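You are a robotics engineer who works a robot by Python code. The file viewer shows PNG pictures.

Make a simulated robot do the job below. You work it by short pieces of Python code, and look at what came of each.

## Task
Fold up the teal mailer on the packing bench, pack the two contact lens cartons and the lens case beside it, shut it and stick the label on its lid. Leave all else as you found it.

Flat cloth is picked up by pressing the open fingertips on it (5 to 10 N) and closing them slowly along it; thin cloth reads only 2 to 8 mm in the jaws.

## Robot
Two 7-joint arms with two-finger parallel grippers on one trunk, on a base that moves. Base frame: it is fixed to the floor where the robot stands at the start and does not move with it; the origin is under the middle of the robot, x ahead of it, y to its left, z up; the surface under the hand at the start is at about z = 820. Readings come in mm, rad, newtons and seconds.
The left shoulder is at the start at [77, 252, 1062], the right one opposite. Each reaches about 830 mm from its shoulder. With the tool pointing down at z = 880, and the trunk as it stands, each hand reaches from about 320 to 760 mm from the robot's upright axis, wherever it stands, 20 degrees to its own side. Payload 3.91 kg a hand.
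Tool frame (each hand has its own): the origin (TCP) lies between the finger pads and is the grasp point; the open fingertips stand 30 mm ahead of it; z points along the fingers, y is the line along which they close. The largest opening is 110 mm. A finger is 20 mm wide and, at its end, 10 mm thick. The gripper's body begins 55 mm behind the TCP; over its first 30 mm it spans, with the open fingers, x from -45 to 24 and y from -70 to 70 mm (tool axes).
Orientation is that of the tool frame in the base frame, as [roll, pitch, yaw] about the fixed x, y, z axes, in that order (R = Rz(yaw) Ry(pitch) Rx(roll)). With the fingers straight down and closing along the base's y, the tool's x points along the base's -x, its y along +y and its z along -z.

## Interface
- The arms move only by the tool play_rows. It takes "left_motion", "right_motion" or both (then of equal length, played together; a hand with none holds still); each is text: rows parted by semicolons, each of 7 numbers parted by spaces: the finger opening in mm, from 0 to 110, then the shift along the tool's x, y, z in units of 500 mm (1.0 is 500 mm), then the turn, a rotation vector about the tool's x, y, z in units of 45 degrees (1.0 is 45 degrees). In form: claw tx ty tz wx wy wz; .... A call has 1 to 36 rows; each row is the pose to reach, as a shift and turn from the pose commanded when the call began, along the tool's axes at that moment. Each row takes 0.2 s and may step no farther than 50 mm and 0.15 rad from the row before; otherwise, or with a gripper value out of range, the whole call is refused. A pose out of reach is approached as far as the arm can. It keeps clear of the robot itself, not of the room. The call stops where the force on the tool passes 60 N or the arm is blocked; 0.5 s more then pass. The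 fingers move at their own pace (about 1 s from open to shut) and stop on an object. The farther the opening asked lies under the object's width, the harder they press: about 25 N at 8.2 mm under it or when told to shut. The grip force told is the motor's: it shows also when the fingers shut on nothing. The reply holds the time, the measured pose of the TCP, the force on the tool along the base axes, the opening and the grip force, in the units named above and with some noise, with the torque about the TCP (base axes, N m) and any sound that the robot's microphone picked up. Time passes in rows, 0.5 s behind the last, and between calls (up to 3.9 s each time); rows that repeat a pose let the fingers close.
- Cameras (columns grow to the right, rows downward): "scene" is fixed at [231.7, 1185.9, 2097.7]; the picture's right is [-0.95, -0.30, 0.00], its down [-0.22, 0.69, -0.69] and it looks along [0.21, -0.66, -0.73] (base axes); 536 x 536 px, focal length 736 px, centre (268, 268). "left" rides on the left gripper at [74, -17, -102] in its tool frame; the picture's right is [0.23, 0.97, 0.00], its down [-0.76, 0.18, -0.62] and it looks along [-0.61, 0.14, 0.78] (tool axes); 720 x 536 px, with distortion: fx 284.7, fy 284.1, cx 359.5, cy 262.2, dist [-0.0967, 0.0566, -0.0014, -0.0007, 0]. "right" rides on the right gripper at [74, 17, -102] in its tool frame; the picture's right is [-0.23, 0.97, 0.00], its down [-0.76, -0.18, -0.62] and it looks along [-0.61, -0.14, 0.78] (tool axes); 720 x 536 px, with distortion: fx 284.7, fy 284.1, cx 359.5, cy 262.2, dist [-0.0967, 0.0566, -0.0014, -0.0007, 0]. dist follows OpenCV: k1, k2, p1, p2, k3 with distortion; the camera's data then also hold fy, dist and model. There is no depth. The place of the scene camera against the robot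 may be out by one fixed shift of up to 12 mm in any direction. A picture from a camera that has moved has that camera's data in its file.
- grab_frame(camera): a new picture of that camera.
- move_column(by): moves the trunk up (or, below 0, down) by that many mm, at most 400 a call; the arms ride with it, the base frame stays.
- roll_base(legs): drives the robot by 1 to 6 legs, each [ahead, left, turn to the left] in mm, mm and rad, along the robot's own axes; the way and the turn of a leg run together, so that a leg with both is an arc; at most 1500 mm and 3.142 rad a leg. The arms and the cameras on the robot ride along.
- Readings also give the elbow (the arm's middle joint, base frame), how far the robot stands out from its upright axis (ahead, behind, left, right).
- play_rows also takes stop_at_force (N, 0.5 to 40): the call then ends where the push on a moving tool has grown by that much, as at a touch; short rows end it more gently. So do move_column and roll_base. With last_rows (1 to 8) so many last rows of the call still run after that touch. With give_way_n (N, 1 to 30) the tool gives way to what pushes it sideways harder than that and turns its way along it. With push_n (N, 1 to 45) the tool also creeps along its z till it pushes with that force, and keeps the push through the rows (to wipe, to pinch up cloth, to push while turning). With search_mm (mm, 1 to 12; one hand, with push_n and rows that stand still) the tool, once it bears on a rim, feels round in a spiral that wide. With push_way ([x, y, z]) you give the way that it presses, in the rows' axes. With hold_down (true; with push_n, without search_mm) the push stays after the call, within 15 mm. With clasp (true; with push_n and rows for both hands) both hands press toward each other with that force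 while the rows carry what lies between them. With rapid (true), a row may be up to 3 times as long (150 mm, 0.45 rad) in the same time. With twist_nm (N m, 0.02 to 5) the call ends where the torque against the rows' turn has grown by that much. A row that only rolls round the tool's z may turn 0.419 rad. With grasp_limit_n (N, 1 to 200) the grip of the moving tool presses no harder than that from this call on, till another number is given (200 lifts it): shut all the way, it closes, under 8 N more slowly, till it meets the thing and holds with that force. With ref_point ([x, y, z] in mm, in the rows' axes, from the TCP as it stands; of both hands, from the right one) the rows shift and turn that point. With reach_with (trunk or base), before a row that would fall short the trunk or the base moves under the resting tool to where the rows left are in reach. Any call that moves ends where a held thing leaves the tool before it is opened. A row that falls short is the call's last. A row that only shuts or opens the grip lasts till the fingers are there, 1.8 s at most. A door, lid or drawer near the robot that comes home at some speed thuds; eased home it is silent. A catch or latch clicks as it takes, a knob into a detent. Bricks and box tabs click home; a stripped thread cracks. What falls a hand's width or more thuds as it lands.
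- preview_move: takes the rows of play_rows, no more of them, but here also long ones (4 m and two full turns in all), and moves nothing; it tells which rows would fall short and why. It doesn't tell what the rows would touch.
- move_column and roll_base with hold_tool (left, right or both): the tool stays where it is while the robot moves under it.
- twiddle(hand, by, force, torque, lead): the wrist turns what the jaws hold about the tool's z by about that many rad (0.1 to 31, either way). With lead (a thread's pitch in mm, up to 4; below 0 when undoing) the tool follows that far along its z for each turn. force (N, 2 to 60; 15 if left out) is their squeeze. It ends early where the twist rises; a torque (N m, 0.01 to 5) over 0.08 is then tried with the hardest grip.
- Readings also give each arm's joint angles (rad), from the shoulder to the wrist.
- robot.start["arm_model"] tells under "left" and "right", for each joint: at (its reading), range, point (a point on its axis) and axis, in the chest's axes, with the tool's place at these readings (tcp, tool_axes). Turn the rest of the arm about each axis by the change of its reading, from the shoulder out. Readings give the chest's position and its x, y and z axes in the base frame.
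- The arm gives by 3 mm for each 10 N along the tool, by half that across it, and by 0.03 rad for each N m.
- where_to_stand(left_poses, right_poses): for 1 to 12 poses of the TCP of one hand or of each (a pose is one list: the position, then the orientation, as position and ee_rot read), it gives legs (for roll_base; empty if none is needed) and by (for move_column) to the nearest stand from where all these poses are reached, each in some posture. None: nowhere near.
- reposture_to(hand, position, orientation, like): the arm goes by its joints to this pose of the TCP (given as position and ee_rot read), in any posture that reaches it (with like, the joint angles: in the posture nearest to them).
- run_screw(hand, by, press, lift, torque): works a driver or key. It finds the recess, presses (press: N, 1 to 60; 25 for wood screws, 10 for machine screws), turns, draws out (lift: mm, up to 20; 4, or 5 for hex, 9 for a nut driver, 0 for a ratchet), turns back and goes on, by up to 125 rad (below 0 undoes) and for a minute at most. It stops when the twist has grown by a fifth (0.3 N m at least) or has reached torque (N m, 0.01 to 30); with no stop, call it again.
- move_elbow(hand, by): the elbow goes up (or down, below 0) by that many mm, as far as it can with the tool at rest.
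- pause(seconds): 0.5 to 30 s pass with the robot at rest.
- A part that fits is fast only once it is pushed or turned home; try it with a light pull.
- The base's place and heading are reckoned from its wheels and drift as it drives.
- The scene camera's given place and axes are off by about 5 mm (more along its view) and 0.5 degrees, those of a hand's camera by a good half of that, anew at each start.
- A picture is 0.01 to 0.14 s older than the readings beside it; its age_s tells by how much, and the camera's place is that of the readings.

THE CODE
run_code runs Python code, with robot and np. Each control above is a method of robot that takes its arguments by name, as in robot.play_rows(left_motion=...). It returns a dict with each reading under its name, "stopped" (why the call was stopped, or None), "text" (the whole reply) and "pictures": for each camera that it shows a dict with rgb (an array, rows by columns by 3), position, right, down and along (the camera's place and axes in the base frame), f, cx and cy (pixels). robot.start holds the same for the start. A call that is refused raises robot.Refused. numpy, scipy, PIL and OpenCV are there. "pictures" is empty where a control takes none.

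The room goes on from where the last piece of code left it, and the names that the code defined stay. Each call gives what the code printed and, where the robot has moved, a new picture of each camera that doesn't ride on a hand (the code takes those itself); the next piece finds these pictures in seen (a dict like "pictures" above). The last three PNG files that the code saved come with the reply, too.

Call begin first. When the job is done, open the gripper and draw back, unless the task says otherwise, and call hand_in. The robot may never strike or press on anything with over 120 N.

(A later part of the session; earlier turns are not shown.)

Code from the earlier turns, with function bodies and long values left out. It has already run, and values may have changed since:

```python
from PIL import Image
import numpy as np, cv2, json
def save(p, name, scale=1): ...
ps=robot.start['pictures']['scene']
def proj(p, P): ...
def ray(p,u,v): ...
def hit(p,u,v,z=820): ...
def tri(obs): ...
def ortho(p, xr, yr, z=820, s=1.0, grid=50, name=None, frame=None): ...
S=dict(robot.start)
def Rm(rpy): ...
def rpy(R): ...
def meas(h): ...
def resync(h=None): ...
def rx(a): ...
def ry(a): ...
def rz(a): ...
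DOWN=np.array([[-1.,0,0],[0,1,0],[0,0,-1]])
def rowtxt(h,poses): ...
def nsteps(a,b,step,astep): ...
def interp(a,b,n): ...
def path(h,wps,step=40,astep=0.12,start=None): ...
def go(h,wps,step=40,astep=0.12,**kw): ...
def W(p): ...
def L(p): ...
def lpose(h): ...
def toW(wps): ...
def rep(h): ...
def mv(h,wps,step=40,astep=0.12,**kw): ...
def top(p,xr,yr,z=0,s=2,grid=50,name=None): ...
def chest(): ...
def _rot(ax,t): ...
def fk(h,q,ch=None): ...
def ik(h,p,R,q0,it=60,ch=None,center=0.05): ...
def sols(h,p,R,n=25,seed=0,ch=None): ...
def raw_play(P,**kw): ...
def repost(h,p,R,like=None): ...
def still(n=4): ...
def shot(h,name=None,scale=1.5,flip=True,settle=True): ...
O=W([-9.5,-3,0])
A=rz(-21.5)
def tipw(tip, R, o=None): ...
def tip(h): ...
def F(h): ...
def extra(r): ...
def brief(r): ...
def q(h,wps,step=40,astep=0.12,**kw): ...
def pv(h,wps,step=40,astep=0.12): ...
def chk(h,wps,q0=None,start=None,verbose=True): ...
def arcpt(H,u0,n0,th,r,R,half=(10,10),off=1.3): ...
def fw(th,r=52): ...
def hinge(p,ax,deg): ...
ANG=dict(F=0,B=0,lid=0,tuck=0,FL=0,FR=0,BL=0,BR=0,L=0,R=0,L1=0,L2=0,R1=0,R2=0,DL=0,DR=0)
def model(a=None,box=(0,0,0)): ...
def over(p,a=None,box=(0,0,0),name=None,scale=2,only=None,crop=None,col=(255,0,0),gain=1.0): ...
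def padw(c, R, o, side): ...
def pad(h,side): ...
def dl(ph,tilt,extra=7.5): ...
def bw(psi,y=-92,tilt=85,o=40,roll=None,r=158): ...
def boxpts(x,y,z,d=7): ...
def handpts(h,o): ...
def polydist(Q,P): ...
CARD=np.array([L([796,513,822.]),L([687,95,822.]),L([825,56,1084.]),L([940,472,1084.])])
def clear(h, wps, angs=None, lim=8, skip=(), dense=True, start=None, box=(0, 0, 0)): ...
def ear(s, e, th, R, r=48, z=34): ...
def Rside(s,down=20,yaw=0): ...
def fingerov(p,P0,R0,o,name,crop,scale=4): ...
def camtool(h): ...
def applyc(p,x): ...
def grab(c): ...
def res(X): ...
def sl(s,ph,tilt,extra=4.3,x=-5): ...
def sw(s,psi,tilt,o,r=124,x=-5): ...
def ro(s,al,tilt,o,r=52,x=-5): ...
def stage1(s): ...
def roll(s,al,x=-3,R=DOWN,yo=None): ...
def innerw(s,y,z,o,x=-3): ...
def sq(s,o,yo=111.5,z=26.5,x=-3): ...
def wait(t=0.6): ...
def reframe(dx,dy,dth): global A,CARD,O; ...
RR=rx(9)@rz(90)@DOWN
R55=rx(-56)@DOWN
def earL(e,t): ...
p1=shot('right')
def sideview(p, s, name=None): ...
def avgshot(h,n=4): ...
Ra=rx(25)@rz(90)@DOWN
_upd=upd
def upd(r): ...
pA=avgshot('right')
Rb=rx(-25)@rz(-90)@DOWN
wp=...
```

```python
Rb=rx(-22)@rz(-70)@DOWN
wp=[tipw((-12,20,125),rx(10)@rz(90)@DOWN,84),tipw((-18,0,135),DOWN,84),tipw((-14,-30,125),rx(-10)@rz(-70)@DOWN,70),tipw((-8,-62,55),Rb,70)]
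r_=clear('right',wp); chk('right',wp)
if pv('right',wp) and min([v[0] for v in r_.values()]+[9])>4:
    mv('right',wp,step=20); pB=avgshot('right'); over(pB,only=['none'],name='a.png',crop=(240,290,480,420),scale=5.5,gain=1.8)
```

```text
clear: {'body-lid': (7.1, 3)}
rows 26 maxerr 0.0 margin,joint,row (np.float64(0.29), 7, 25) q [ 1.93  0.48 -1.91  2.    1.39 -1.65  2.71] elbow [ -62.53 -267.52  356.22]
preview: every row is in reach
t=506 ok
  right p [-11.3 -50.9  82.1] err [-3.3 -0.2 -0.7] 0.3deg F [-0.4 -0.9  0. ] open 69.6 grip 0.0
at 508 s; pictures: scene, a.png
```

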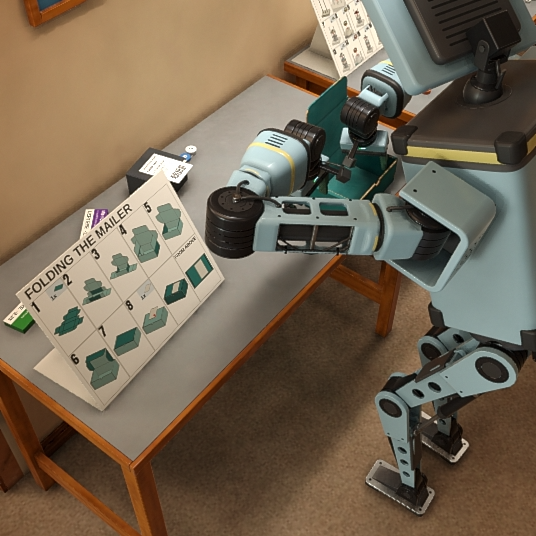

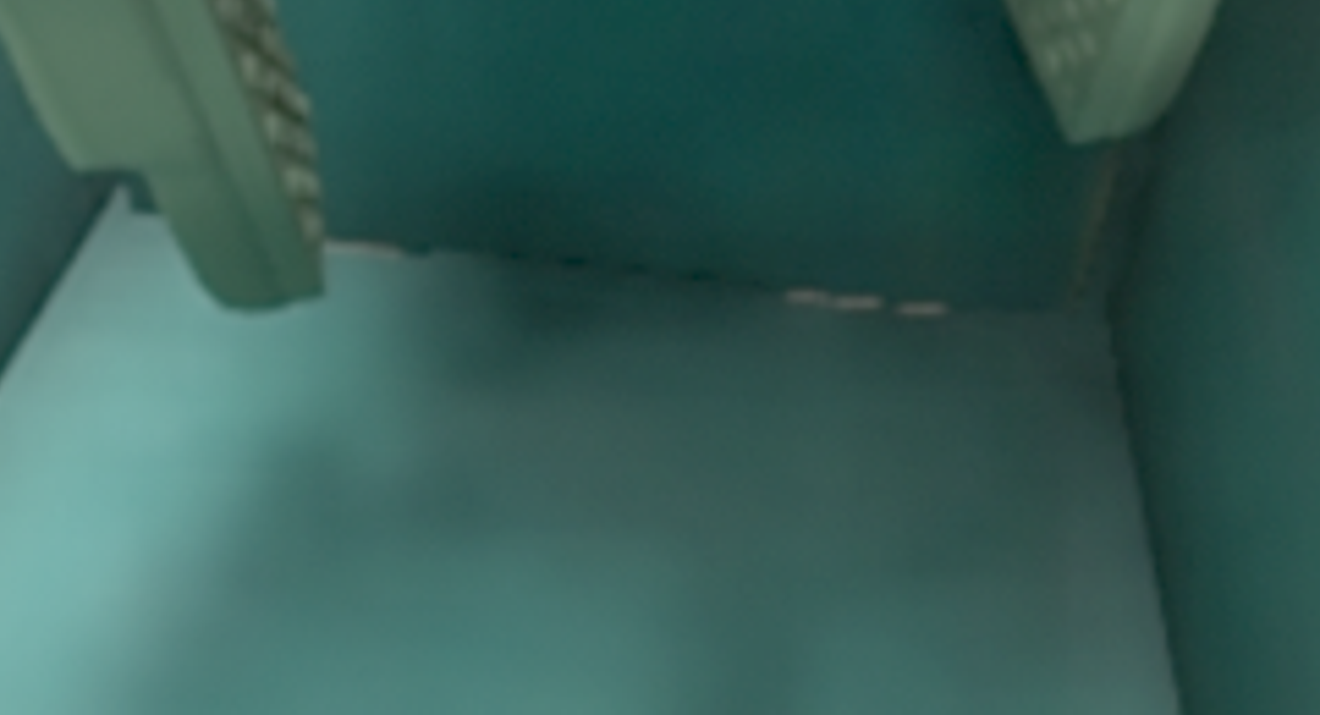

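```python
def sideview(p,s,yy=101,sc=8):
    fr=(W([0,s*yy,0]),A@np.array([[0,-s,0],[0,0,-s],[1,0,0.]]))
    im=ortho(p,(-10,90),(-80,80),z=0,s=sc,grid=0,frame=fr)
    return Image.fromarray((255*(np.array(im)/255.)**0.55).astype(np.uint8))
sideview(pA,1,99).save('a.png'); sideview(pB,-1,103).save('b.png'); print(L(pA['position']),L(pB['position']))
```

```text
[-24.91 -62.04 136.1 ] [-19.01  58.39 146.9 ]
at 508 s; pictures: a.png, b.png
```

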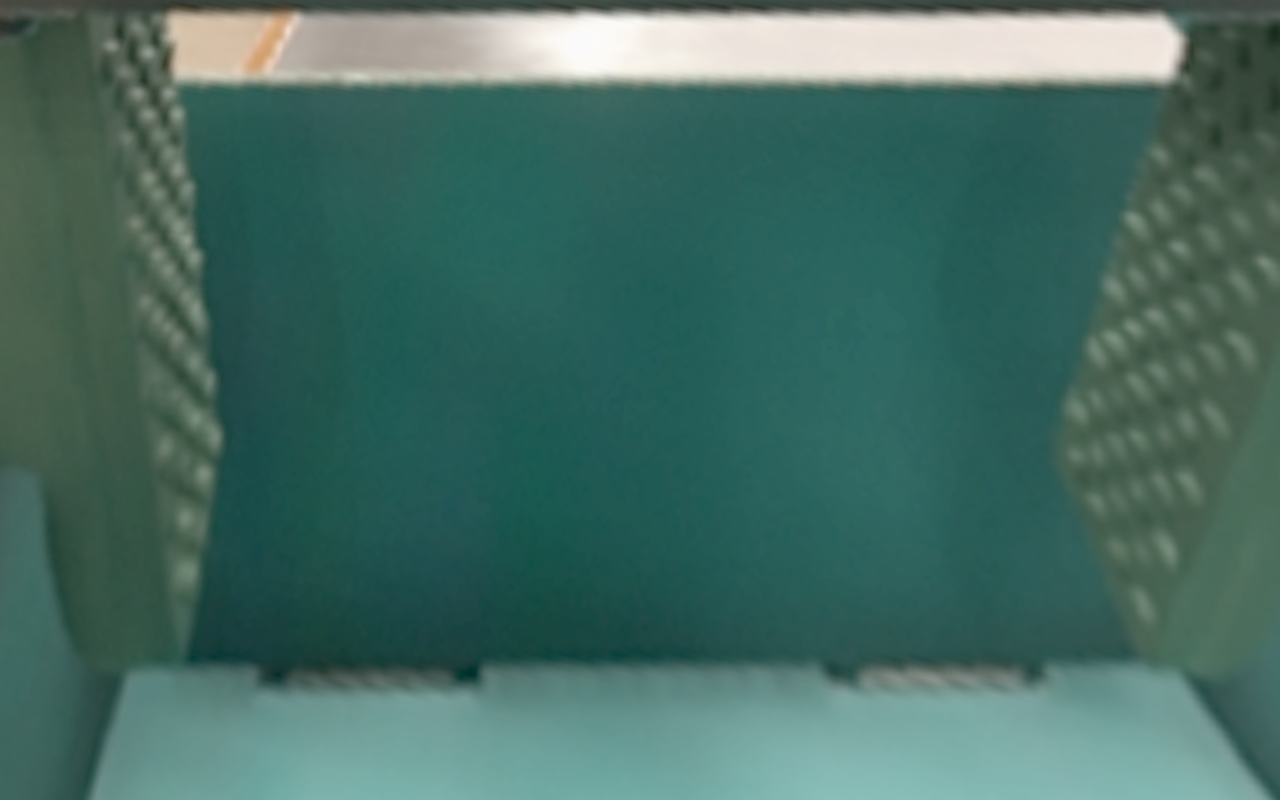

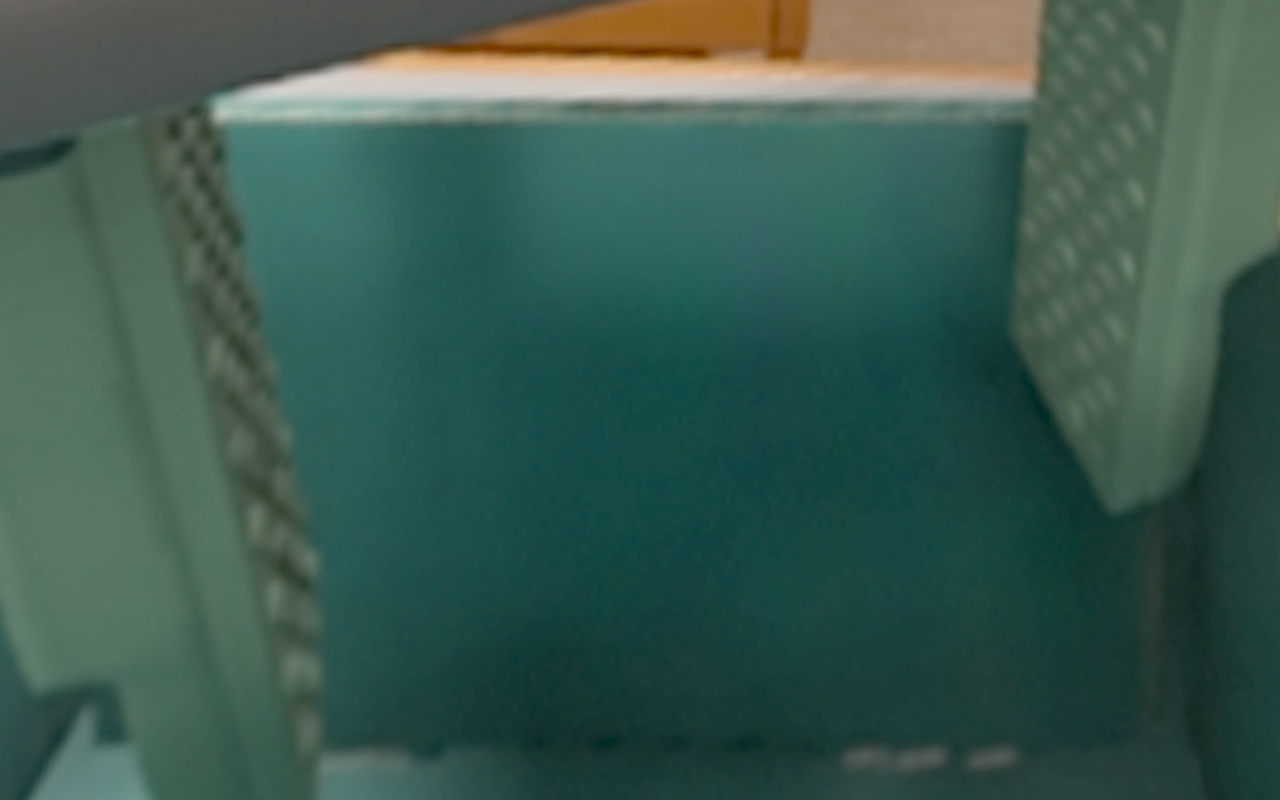

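```python
mv('right',[tipw((-14,-30,125),rx(-10)@rz(-70)@DOWN,70),tipw((-15,-30,130),DOWN,0)],step=20)
def feel(h,x,y,z0,z1,R=DOWN,o=0,fmax=9):
    q(h,[tipw((x,y,z0+12),R,o),tipw((x,y,z0),R,o)],step=20)
    out=[]
    for z in np.arange(z0-2,z1,-1.5):
        q(h,[tipw((x,y,z),R,o)],step=2); wait(0.6); out.append((round(tip(h)[2],1),round(F(h)[2],1)))
        if F(h)[2]>fmax: break
    print((x,y),[(float(a),float(b)) for a,b in out]); q(h,[tipw((x,y,z0+12),R,o)],step=10)
feel('right',-8,-100,84,70); feel('right',-8,106,84,70)
```

```text
t=512 ok
  right p [-17.3 -29.7 161.2] err [-2.3  0.3  1.2] 0.2deg F [ 0.6 -0.1  1.1] open 0.2 grip 19.9
(-8, -100) [(83.3, 0.4), (80.3, 0.4), (77.7, -0.1), (78.5, 3.3), (78.4, 4.6), (78.1, 9.4)]
(-8, 106) [(81.9, 0.2), (82.9, 0.7), (80.7, 0.0), (80.5, 3.8), (80.4, 5.8), (80.8, 12.0)]
at 531 s; pictures: scene
```

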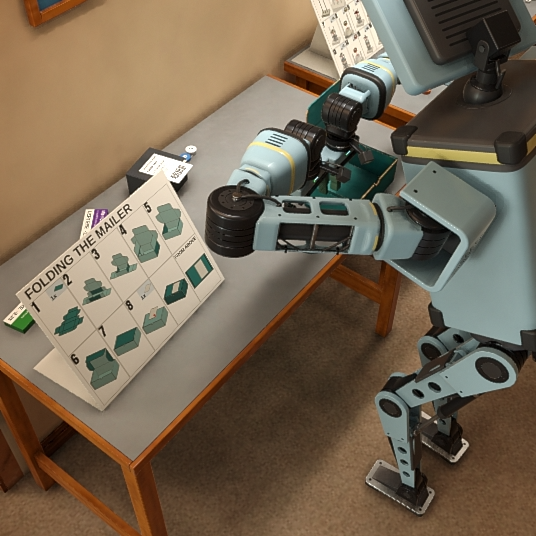

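```python
q('right',[tipw((-8,70,100),DOWN,0)],step=20)
feel('right',-8,70,8,-3,fmax=5); q('right',[tipw((-8,-70,22),DOWN,0)],step=20); feel('right',-8,-68,8,-3,fmax=5)
q('right',[tipw((-8,-60,110),DOWN,0)],step=20)
```

```text
(-8, 70) [(8.2, -0.3), (6.7, 0.9), (4.7, -0.2), (3.7, -0.4), (3.6, 4.3), (3.5, 10.5)]
(-8, -68) [(7.9, 1.0), (6.0, 1.2), (4.0, 1.0), (3.1, 0.9), (3.1, 5.6)]
at 551 s; pictures: scene
```

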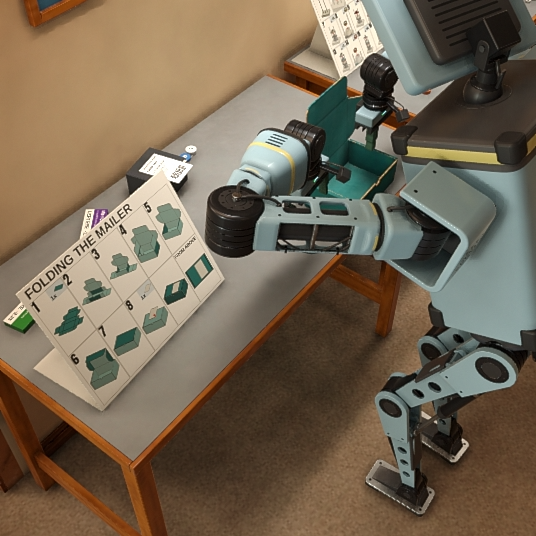

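```python
reframe(0,2,0)
Rp=rx(18)@rz(90)@DOWN
wl=[tipw((-10,200,100),R55,0),tipw((-3,125,32),R55,0)]
wr=[tipw((-12,30,115),rz(45)@DOWN,0),tipw((-8,70,100),Rp,0),tipw((-5,80,14),Rp,0)]
clear('left',wl); clear('right',wr)
if pv('left',wl) and pv('right',wr):
    mv('left',wl,step=25)
    q('left',[tipw((-3,117,30),R55,0)],step=3); wait(); print(tip('left'),F('left'))
    mv('right',wr,step=20)
    for y in (86,89,91,93,95,97,99,101):
        q('right',[tipw((-5,y,14),Rp,0)],step=2); wait(); print(y,tip('right'),F('right'),tip('left'),F('left'))
        if F('right')[1]<-12: break
    p1=shot('right'); over(p1,only=['none'],name='a.png',crop=(220,240,500,400),scale=4.5,gain=1.8)
```

```text
clear: {}
clear: {'body-lid': (6.5, 2)}
preview: every row is in reach
preview: every row is in reach
t=553 ok
  left p [ -4.7 148.6  50. ] err [-1.7 -1.3  1.2] 0.1deg F [-0.  -0.9 -0.1] open 0.0 grip 19.0
[ -3.19 116.86  31.9 ] [-0.47  0.48 -0.1 ]
t=560 ok
  right p [-6.5 71.  42.5] err [-1.5  0.3 -0. ] 0.3deg F [0.4 0.  0.7] open 0.2 grip 19.5
86 [-7.39 86.83 14.38] [-0.79 -0.15  0.  ] [ -3.29 116.83  31.9 ] [ 0.03 -0.1   0.5 ]
89 [-6.54 87.52 12.58] [ 0.16  0.47 -0.2 ] [ -3.29 116.83  31.9 ] [ 0.8   0.78 -0.7 ]
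91 [-6.6  89.92 14.08] [-0.07 -0.44 -0.2 ] [ -3.29 116.83  31.9 ] [-0.35  0.1   0.2 ]
93 [-7.37 92.57 13.83] [ 0.16 -2.47  0.3 ] [ -3.05 116.95  30.73] [-0.3  1.9  0.1]
95 [-6.45 91.99 14.12] [ 0.22 -3.61 -0.1 ] [ -3.04 117.26  30.83] [-0.25  3.7   0.6 ]
97 [-7.31 94.55 14.18] [-0.77 -7.08  0.6 ] [ -3.88 118.6   31.68] [0.41 5.91 0.4 ]
99 [-6.13 96.15 14.88] [-0.56 -8.37 -1.2 ] [ -3.88 118.92  31.88] [-0.36  7.66  2.  ]
101 [-7.56 95.95 13.86] [ 0.13 -8.89  0.2 ] [ -4.09 119.93  32.03] [0.32 9.77 0.9 ]
at 569 s; pictures: scene, a.png
```

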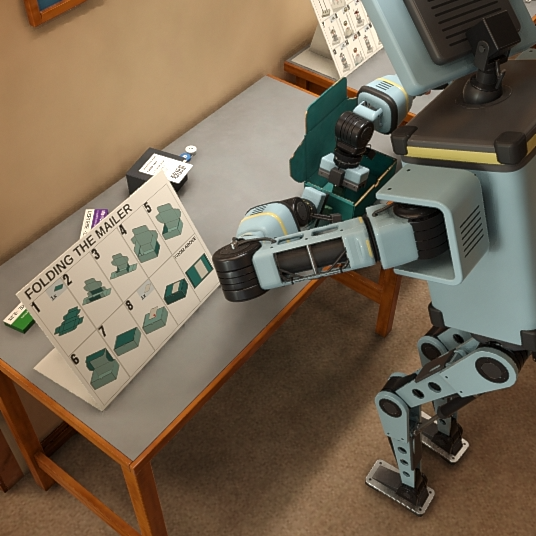

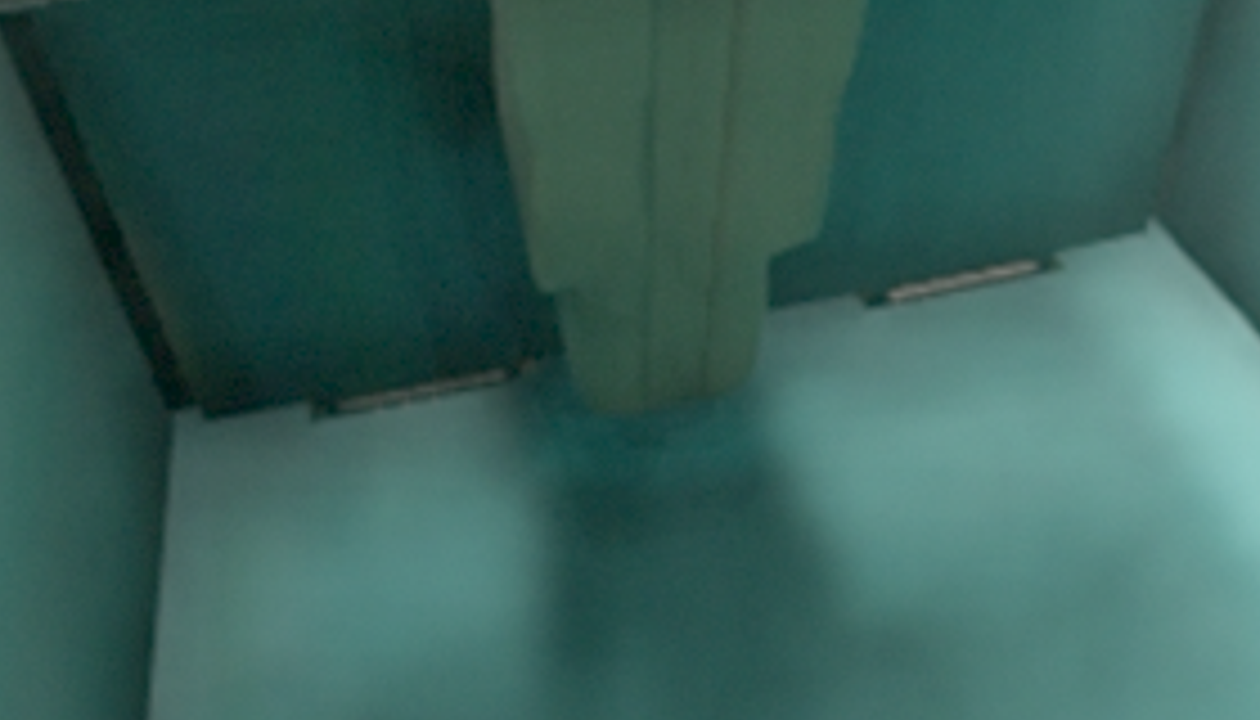

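```python
for y,z in ((101,12),(102,10.5),(103,9),(103,7.5)):
    q('right',[tipw((-5,y,z),Rp,0)],step=2); wait(0.8); print(y,tip('right'),F('right'),tip('left'),F('left'))
p1=shot('right'); over(p1,only=['none'],name='a.png',crop=(220,280,500,380),scale=4.5,gain=1.8)
q('right',[tipw((-5,94,9),Rp,0),tipw((-5,85,13),Rp,0)],step=1.5); wait(2)
p1=shot('right'); over(p1,only=['none'],name='b.png',crop=(220,280,500,380),scale=4.5,gain=1.8);
```

```text
101 [-6.54 98.13 11.94] [ -0.08 -11.16   0.5 ] [ -3.93 120.41  32.13] [ 0.77 10.33  0.3 ]
102 [-6.21 96.73 11.03] [  0.23 -11.17   0.6 ] [ -3.93 120.41  32.13] [0.22 9.42 0.5 ]
103 [-6.05 99.11  9.51] [ -0.04 -12.93   0.8 ] [ -4.34 120.7   30.93] [ 0.57 12.26  0.8 ]
103 [-5.99 97.97  8.11] [  0.69 -13.23  -0.6 ] [ -4.24 120.73  30.93] [ 0.43 11.06  1.7 ]
at 581 s; pictures: scene, a.png, b.png
```

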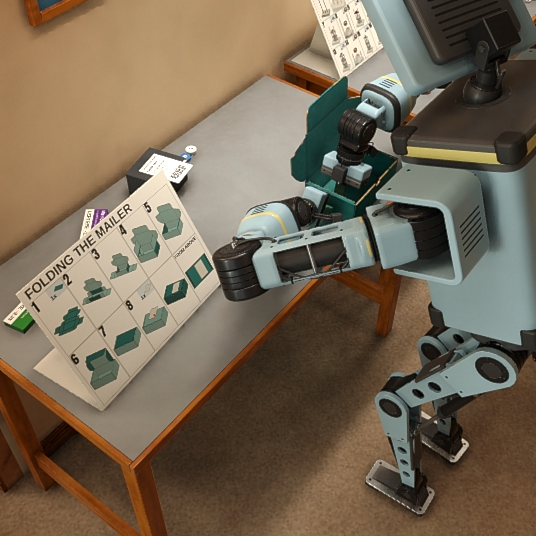

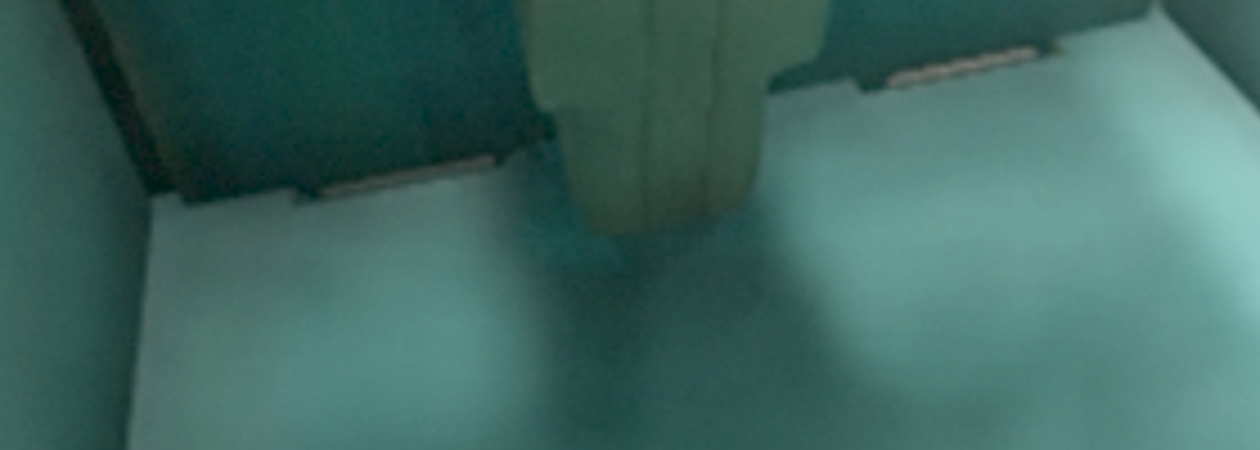

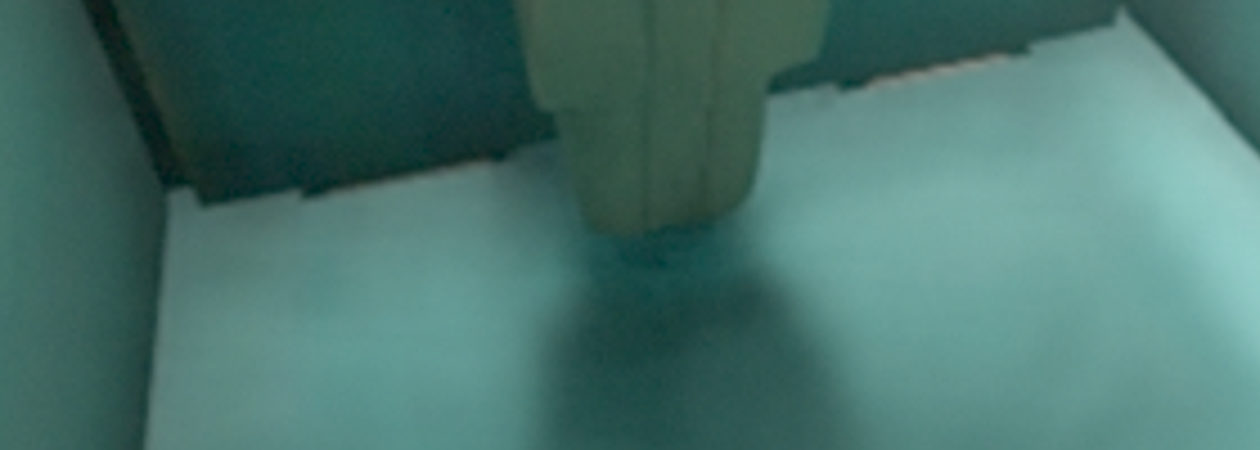

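```python
q('left',[tipw((-3,140,35),R55,0),tipw((-20,250,120),R55,0)],step=15)
q('right',[tipw((-8,75,100),Rp,0),tipw((-10,95,110),DOWN,0)],step=20)
feel('right',-8,109,84,68,fmax=16)
```

```text
SOUND t=593.4 heard: click, click
  >> heard: click, click
(-8, 109) [(82.9, -0.5), (79.4, -0.3), (78.2, 0.3), (78.6, 2.3), (78.9, 4.5), (78.8, 8.0), (78.6, 11.6), (78.6, 13.7), (78.5, 16.4)]
at 599 s; pictures: scene
```

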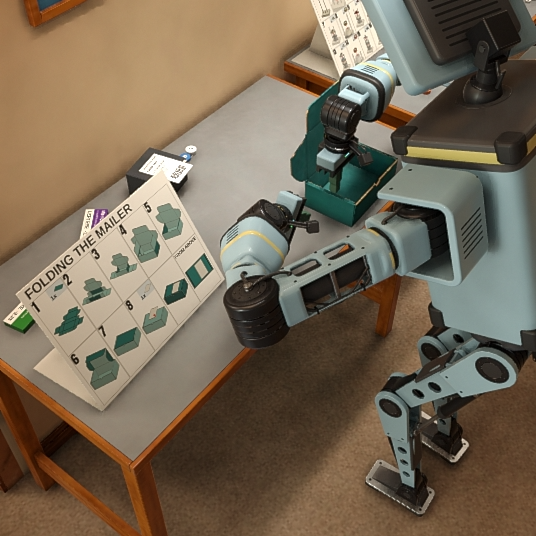

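```python
q('right',[tipw((-8,100,105),DOWN,0),tipw((-8,-95,105),DOWN,0)],step=25)
feel('right',-8,-95,82,68,fmax=14)
mv('right',[tipw((-20,-100,140),DOWN,110)])
p1=shot('right'); top(p1,(-110,110),(-150,130),z=78,s=3,grid=20,name='a.png')
mv('right',[tipw((-40,-200,200),DOWN,110)])
print(L([S['robot x, y, heading'][0],S['robot x, y, heading'][1],820]),CARD,np.degrees(rpy(A)))
ps2=grab('scene'); print(L(hit(ps,60/2.2,720/2.2)),L(hit(ps,215/2.2,480/2.2,840)))
```

```text
(-8, -95) [(80.8, -0.4), (79.8, -0.6), (78.1, 2.1), (77.8, 4.0), (77.4, 6.6), (77.0, 8.6), (76.5, 12.5), (78.2, 16.4)]
t=612 ok
  right p [ -23.5 -101.1  170.4] err [-3.5 -1.1  0.4] 0.4deg F [-0.1 -0.3 -0.1] open 102.2 grip 0.8
t=614 ok
  right p [ -41.7 -200.   229.5] err [-1.7 -0.  -0.5] 0.2deg F [0.5 0.3 0.2] open 110.0 grip 0.0
[-396.32  132.9     0.  ] [[ 69.03 841.28   2.  ]
 [ 97.92 410.27   2.  ]
 [241.17 416.94 264.  ]
 [218.61 847.96 264.  ]] [  0.     0.   -17.85]
[367.8  777.59   0.  ] [475.02 442.55  20.  ]
at 614 s; pictures: scene, a.png
```

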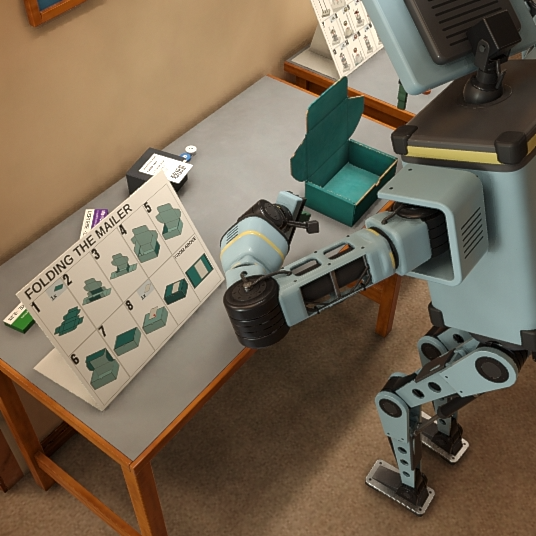

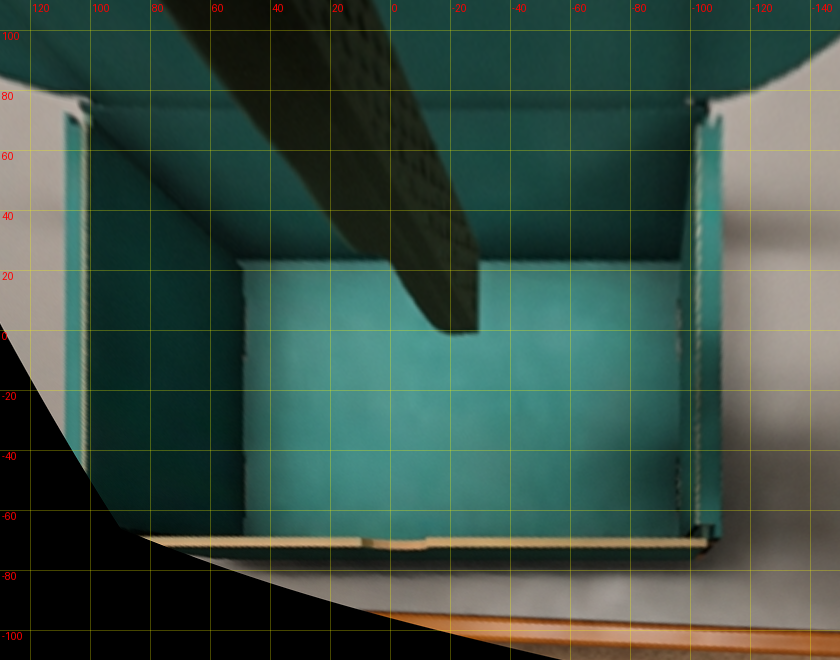

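```python
ANG.update(F=88.5,B=87,DR=12)
BOXF=dict(O=O.copy(),A=A.copy())
Rv=rz(25)@ry(-30)@DOWN
wp=[tipw((-20,260,260),rx(-20)@DOWN,110),tipw((120,280,290),rz(10)@ry(-20)@DOWN,110),tipw((330,330,250),Rv,110)]
clear('left',wp); chk('left',wp)
if pv('left',wp):
    mv('left',wp); p3=shot('left','l.png',2); top(p3,(250,560),(60,900),z=20,s=1.7,name='a.png')
```

```text
clear: {}
rows 19 maxerr 0.0 margin,joint,row (np.float64(0.21), 4, 2) q [ 2.08  0.41 -1.61  1.09  1.19 -1.45  1.18] elbow [-16.45 466.98 412.94]
preview: every row is in reach
t=618 ok
  left p [313.8 323.7 278. ] err [-2.6  0.1  2. ] 0.3deg F [0.8 0.2 0.6] open 109.7 grip 0.0
at 618 s; pictures: scene, l.png, a.png
```

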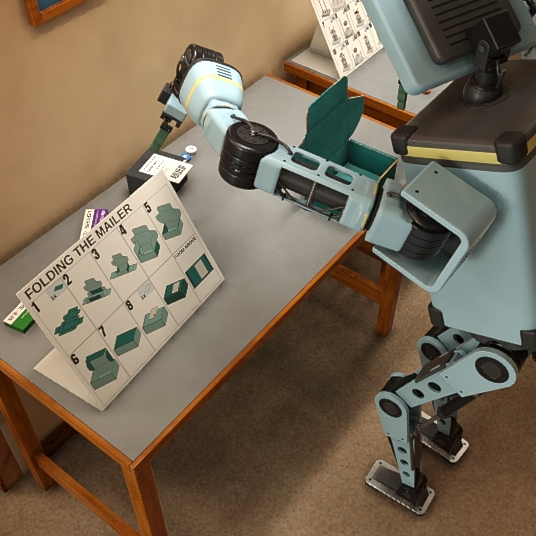

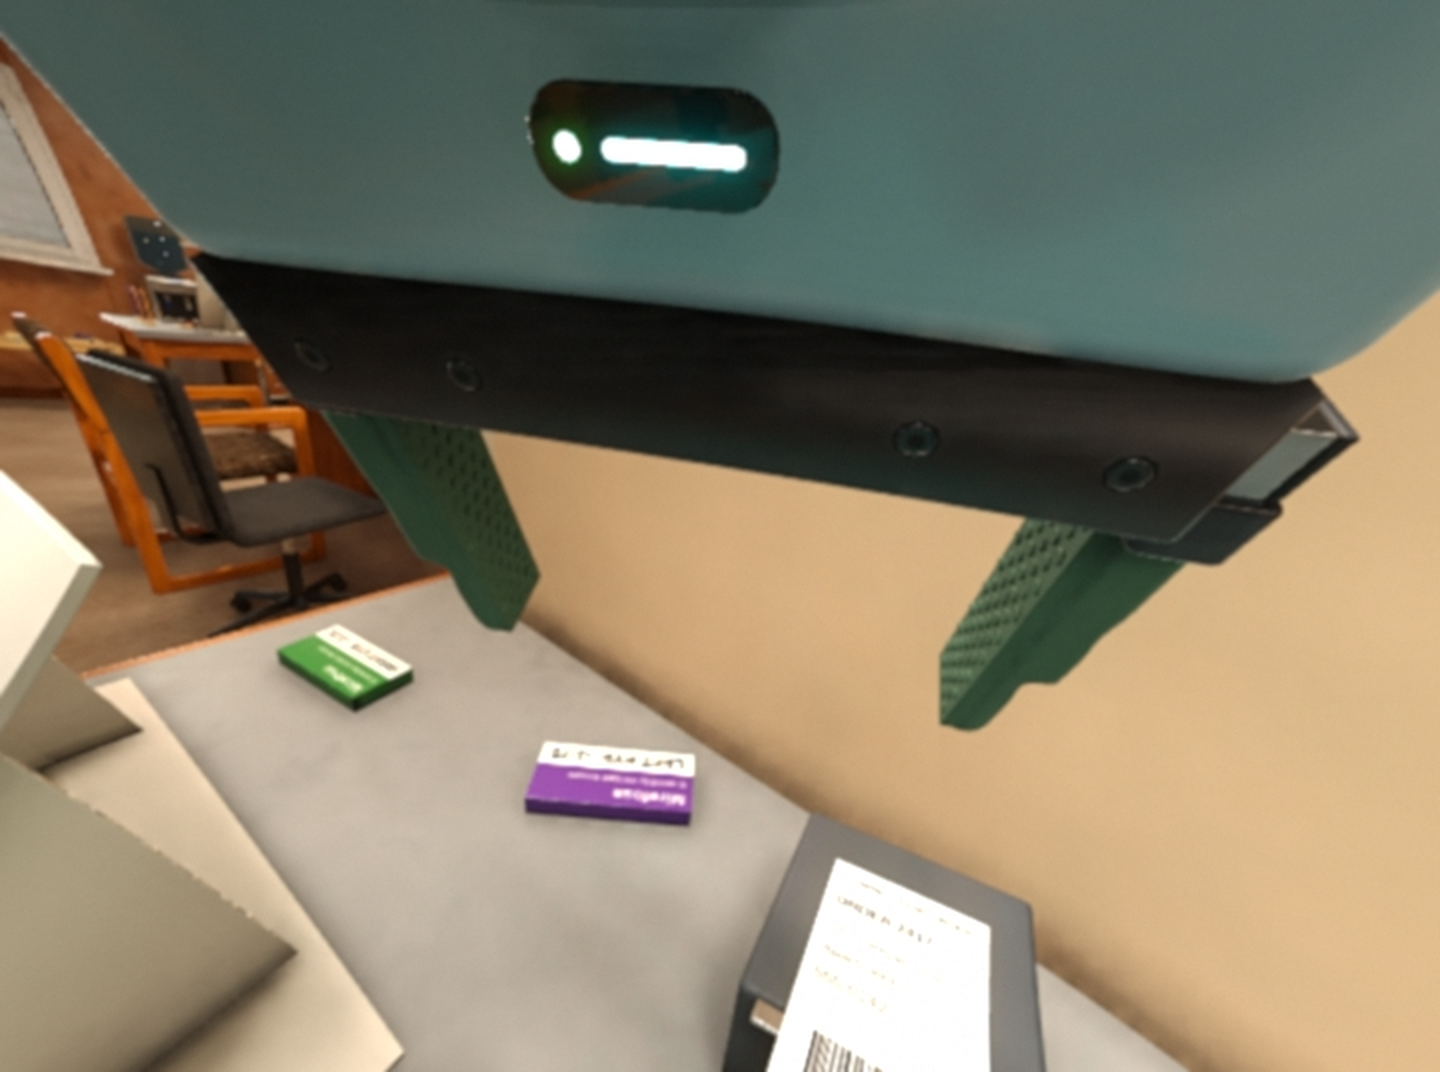

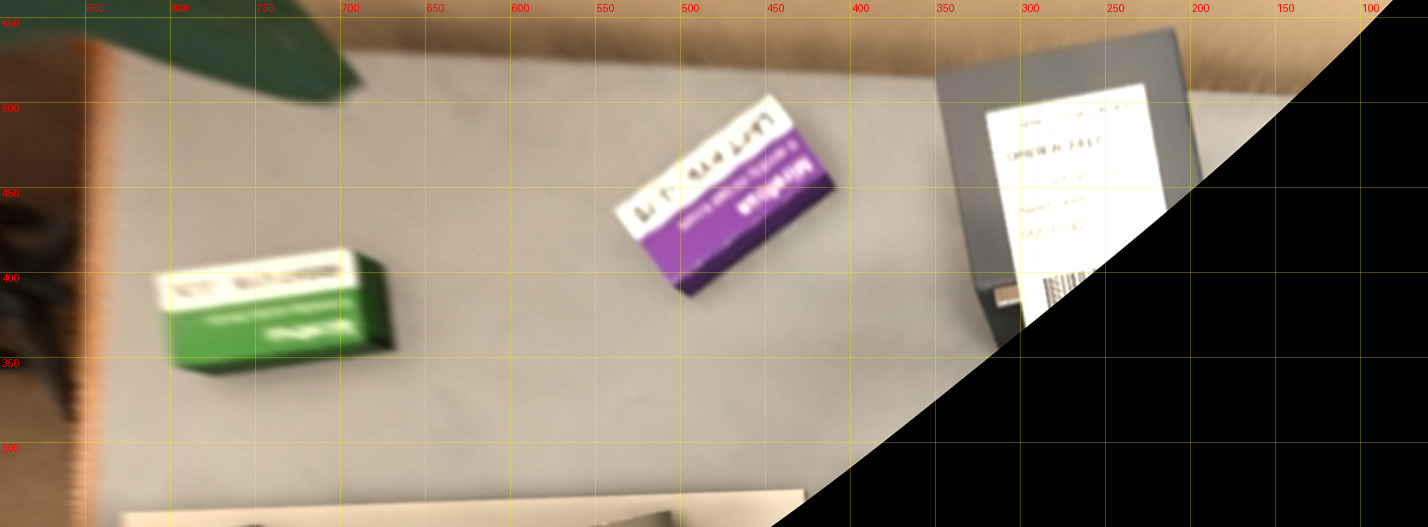

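```python
for nm,uv in dict(chairbase=(290,600),wheel=(235,612),wheel2=(335,582),woodchair=(160,588),desk=(350,520)).items():
    print(nm,L(hit(p3,719-uv[0]/2,535-uv[1]/2,0)))
print('wall',L(hit(ps,60/2.2,950/2.2,0)),L(hit(ps,150/2.2,985/2.2,0)))
Rv2=rz(-10)@ry(-25)@DOWN
wp=[tipw((340,190,200),Rv2,110)]
if pv('left',wp):
    mv('left',wp); p4=shot('left','l.png',1.6); top(p4,(280,520),(20,400),z=18,s=2.6,grid=20,name='a.png')
```

```text
chairbase [ 826.06 2563.08 -820.  ]
wheel [ 664.07 2587.2  -820.  ]
wheel2 [1003.08 2611.3  -820.  ]
woodchair [ 544.   2945.54 -820.  ]
desk [1333.03 3261.81 -820.  ]
wall [ 699.56  734.57 -820.  ] [ 549.2   698.61 -820.  ]
preview: every row is in reach
t=620 ok
  left p [327.1 192.  227.9] err [-0.4 -0.2  0.7] 0.2deg F [-0.9  0.9 -1. ] open 109.7 grip 0.1
at 620 s; pictures: scene, l.png, a.png
```

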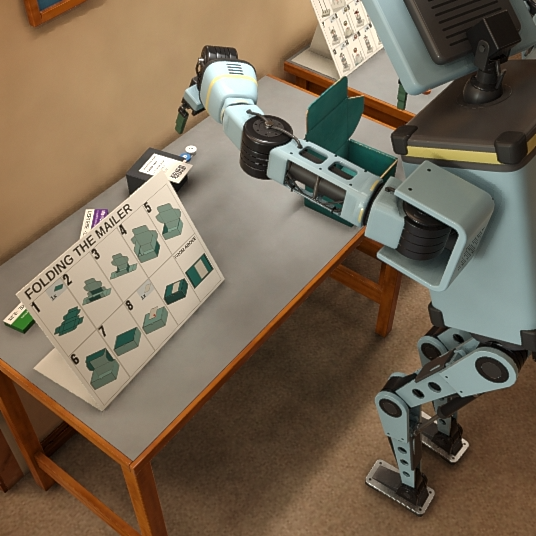

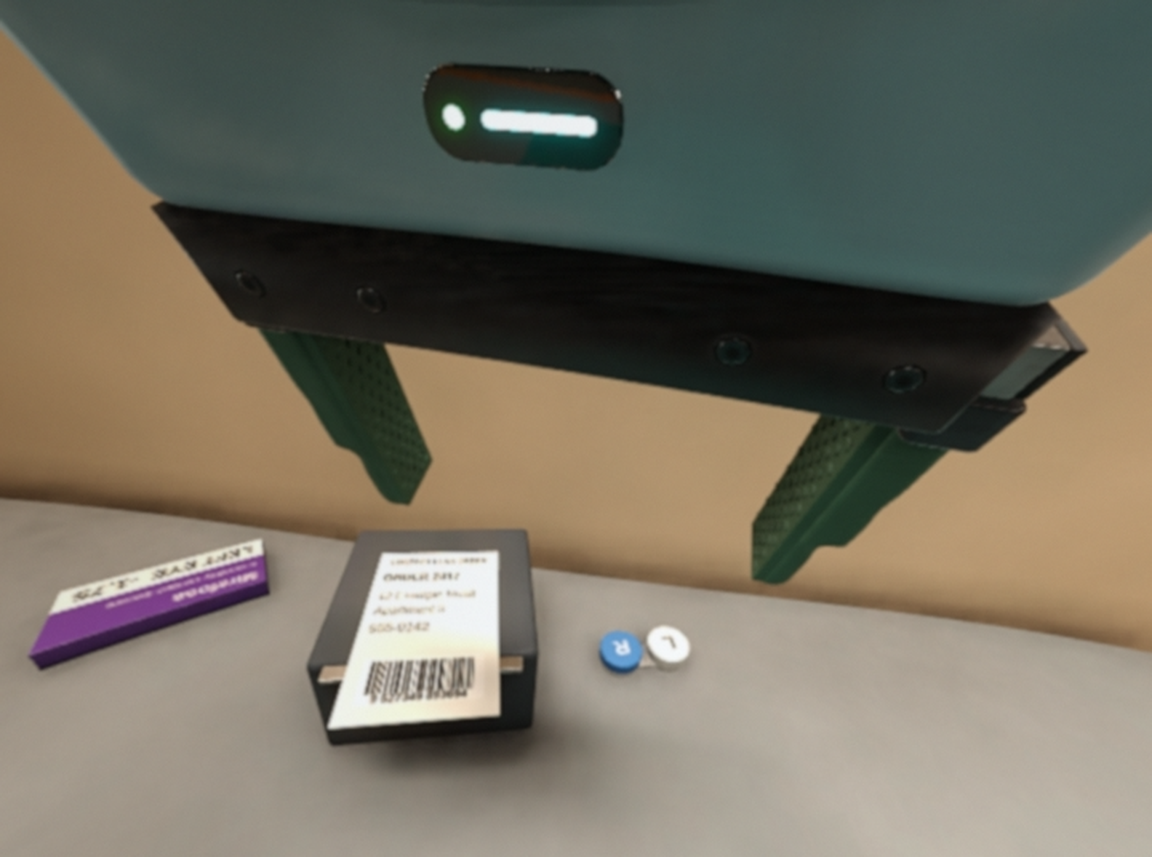

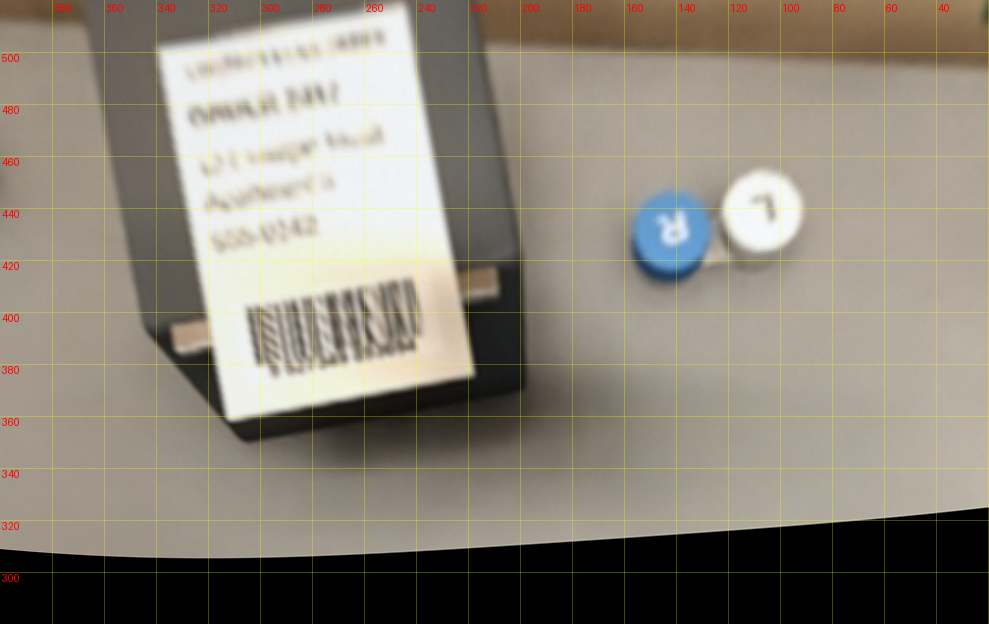

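```python
Rs=rz(5)@Rside(-1,50)
wp=[tipw((-70,-300,130),rx(25)@DOWN,110),tipw((-170,-330,20),rz(20)@rx(50)@ry(0)@DOWN,110)]
chk('right',wp)
if pv('right',wp):
    mv('right',wp); p5=shot('right','r.png',1.6)
    # rectify on the vertical plane of the near leg / trunk side
    yy=132-130
    fr=(W([0,yy,0]),A@np.array([[0,-1,0],[0,0,-1],[1,0,0.]]))
    ortho(p5,(-800,450),(-100,600),z=0,s=0.8,grid=100,frame=fr,name='a.png')
```

```text
rows 11 maxerr 0.0 margin,joint,row (np.float64(0.29), 4, 0) q [ 1.24  1.57 -1.53  1.61  2.36 -1.39 -0.71] elbow [-354.79 -457.82  349.97]
preview: every row is in reach
t=623 ok
  right p [-166.7 -352.4   37.3] err [-4.6 -0.8 -2. ] 0.1deg F [ 0.2  1.  -0.2] open 110.0 grip 0.1
at 623 s; pictures: scene, r.png, a.png
```

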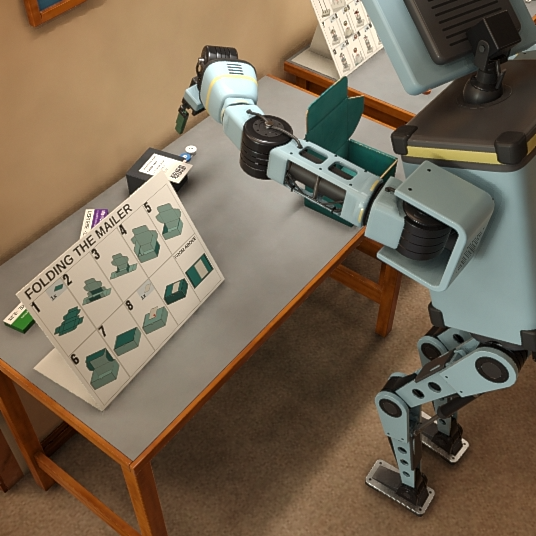

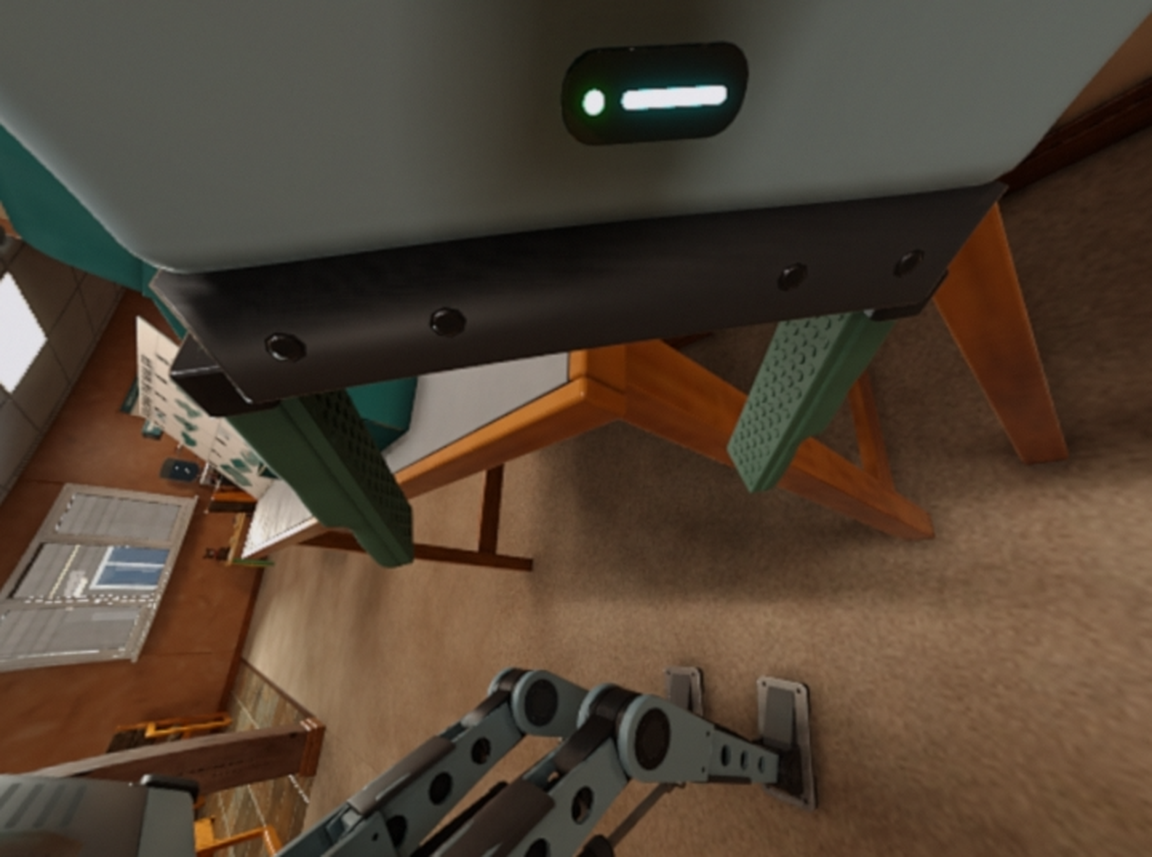

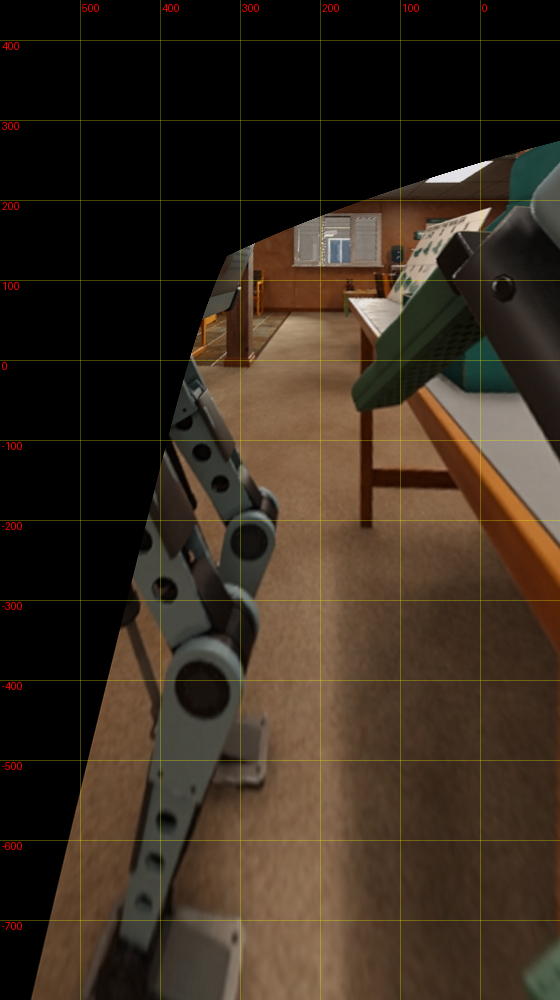

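```python
mv('right',[tipw((-160,-345,120),rz(20)@rx(40)@DOWN,110),tipw((40,-330,200),DOWN,110)])
def rob(): return L([S['robot x, y, heading'][0],S['robot x, y, heading'][1],820])[:2], np.degrees(S['robot x, y, heading'][2])-np.degrees(rpy(A)[2])
def drive(legs,**kw):
    r=robot.roll_base(legs=legs,**kw); upd(r); resync(); print(brief(r),rob(),S['stands out']); extra(r); return r
drive([[100,-95,0]],hold_tool='both')
Rg=rz(13)@ry(-33)@DOWN
wp=[tipw((385,112,85),Rg,100)]
chk('left',wp+[tipw((436,124,7),Rg,100)]); pv('left',wp+[tipw((436,124,7),Rg,100)])
```

```text
t=626 ok
  right p [  37.9 -330.4  230.8] err [-2.1 -0.4  0.8] 0.2deg F [ 0.3 -0.3  0. ] open 110.0 grip 0.0
t=630 ok (array([-301.62,   31.65]), np.float64(-2.776480624709638)) [649.0, 280.0, 501.0, 638.0]
rows 10 maxerr 0.0 margin,joint,row (np.float64(0.52), 2, 9) q [ 1.62  0.12 -1.5   0.77  0.79 -1.07  1.14] elbow [ 75.38 272.86 261.87]
preview: every row is in reach
at 630 s; pictures: scene
```

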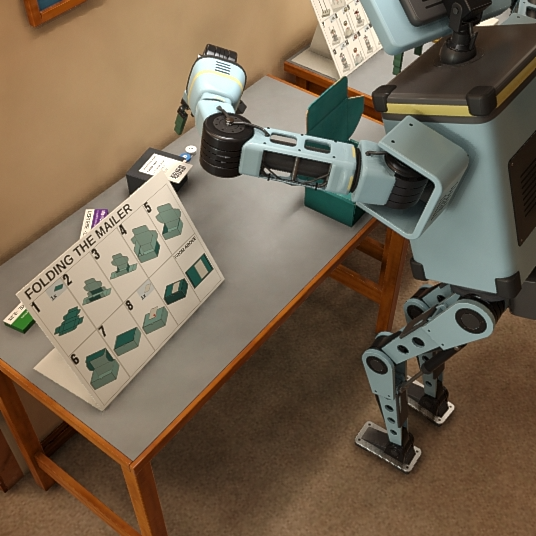

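```python
mv('left',[tipw((370,105,130),Rg,100)]); pa=shot('left'); mv('left',[tipw((405,114,55),Rg,100)],step=20); pb=shot('left')
def blob(p,kind):
    im=p['rgb'].astype(int); r,g,b=im[...,0],im[...,1],im[...,2]
    m=(b>r+45)&(b>g+15)&(b>110) if kind=='blue' else None
    n,lab,st,ce=cv2.connectedComponentsWithStats(m.astype(np.uint8)); i=1+np.argmax(st[1:,4]); return ce[i]
ca,cb=blob(pa,'blue'),blob(pb,'blue'); X,e=tri([(pa,*ca),(pb,*cb)]); print(L(X),e)
top(pa,(390,480),(60,200),z=16,s=4,grid=10,name='a.png'); top(pb,(390,480),(60,200),z=16,s=4,grid=10,name='b.png'); over(pb,only=['none'],name='c.png',crop=(150,200,570,450),scale=2);
```

```text
t=631 ok
  left p [351.1 101.  154.4] err [-2.9 -0.3 -0.8] 0.2deg F [-0.4 -0.9 -0.1] open 99.7 grip 0.2
t=633 ok
  left p [389.  112.   80.2] err [-0.1  1.7  0. ] 0.3deg F [0.  0.2 0.3] open 99.7 grip 0.0
[434.85 140.55  13.33] [array([ 0.2, -0. ]), array([-0.3,  0. ])]
at 633 s; pictures: scene, a.png, b.png, c.png
```

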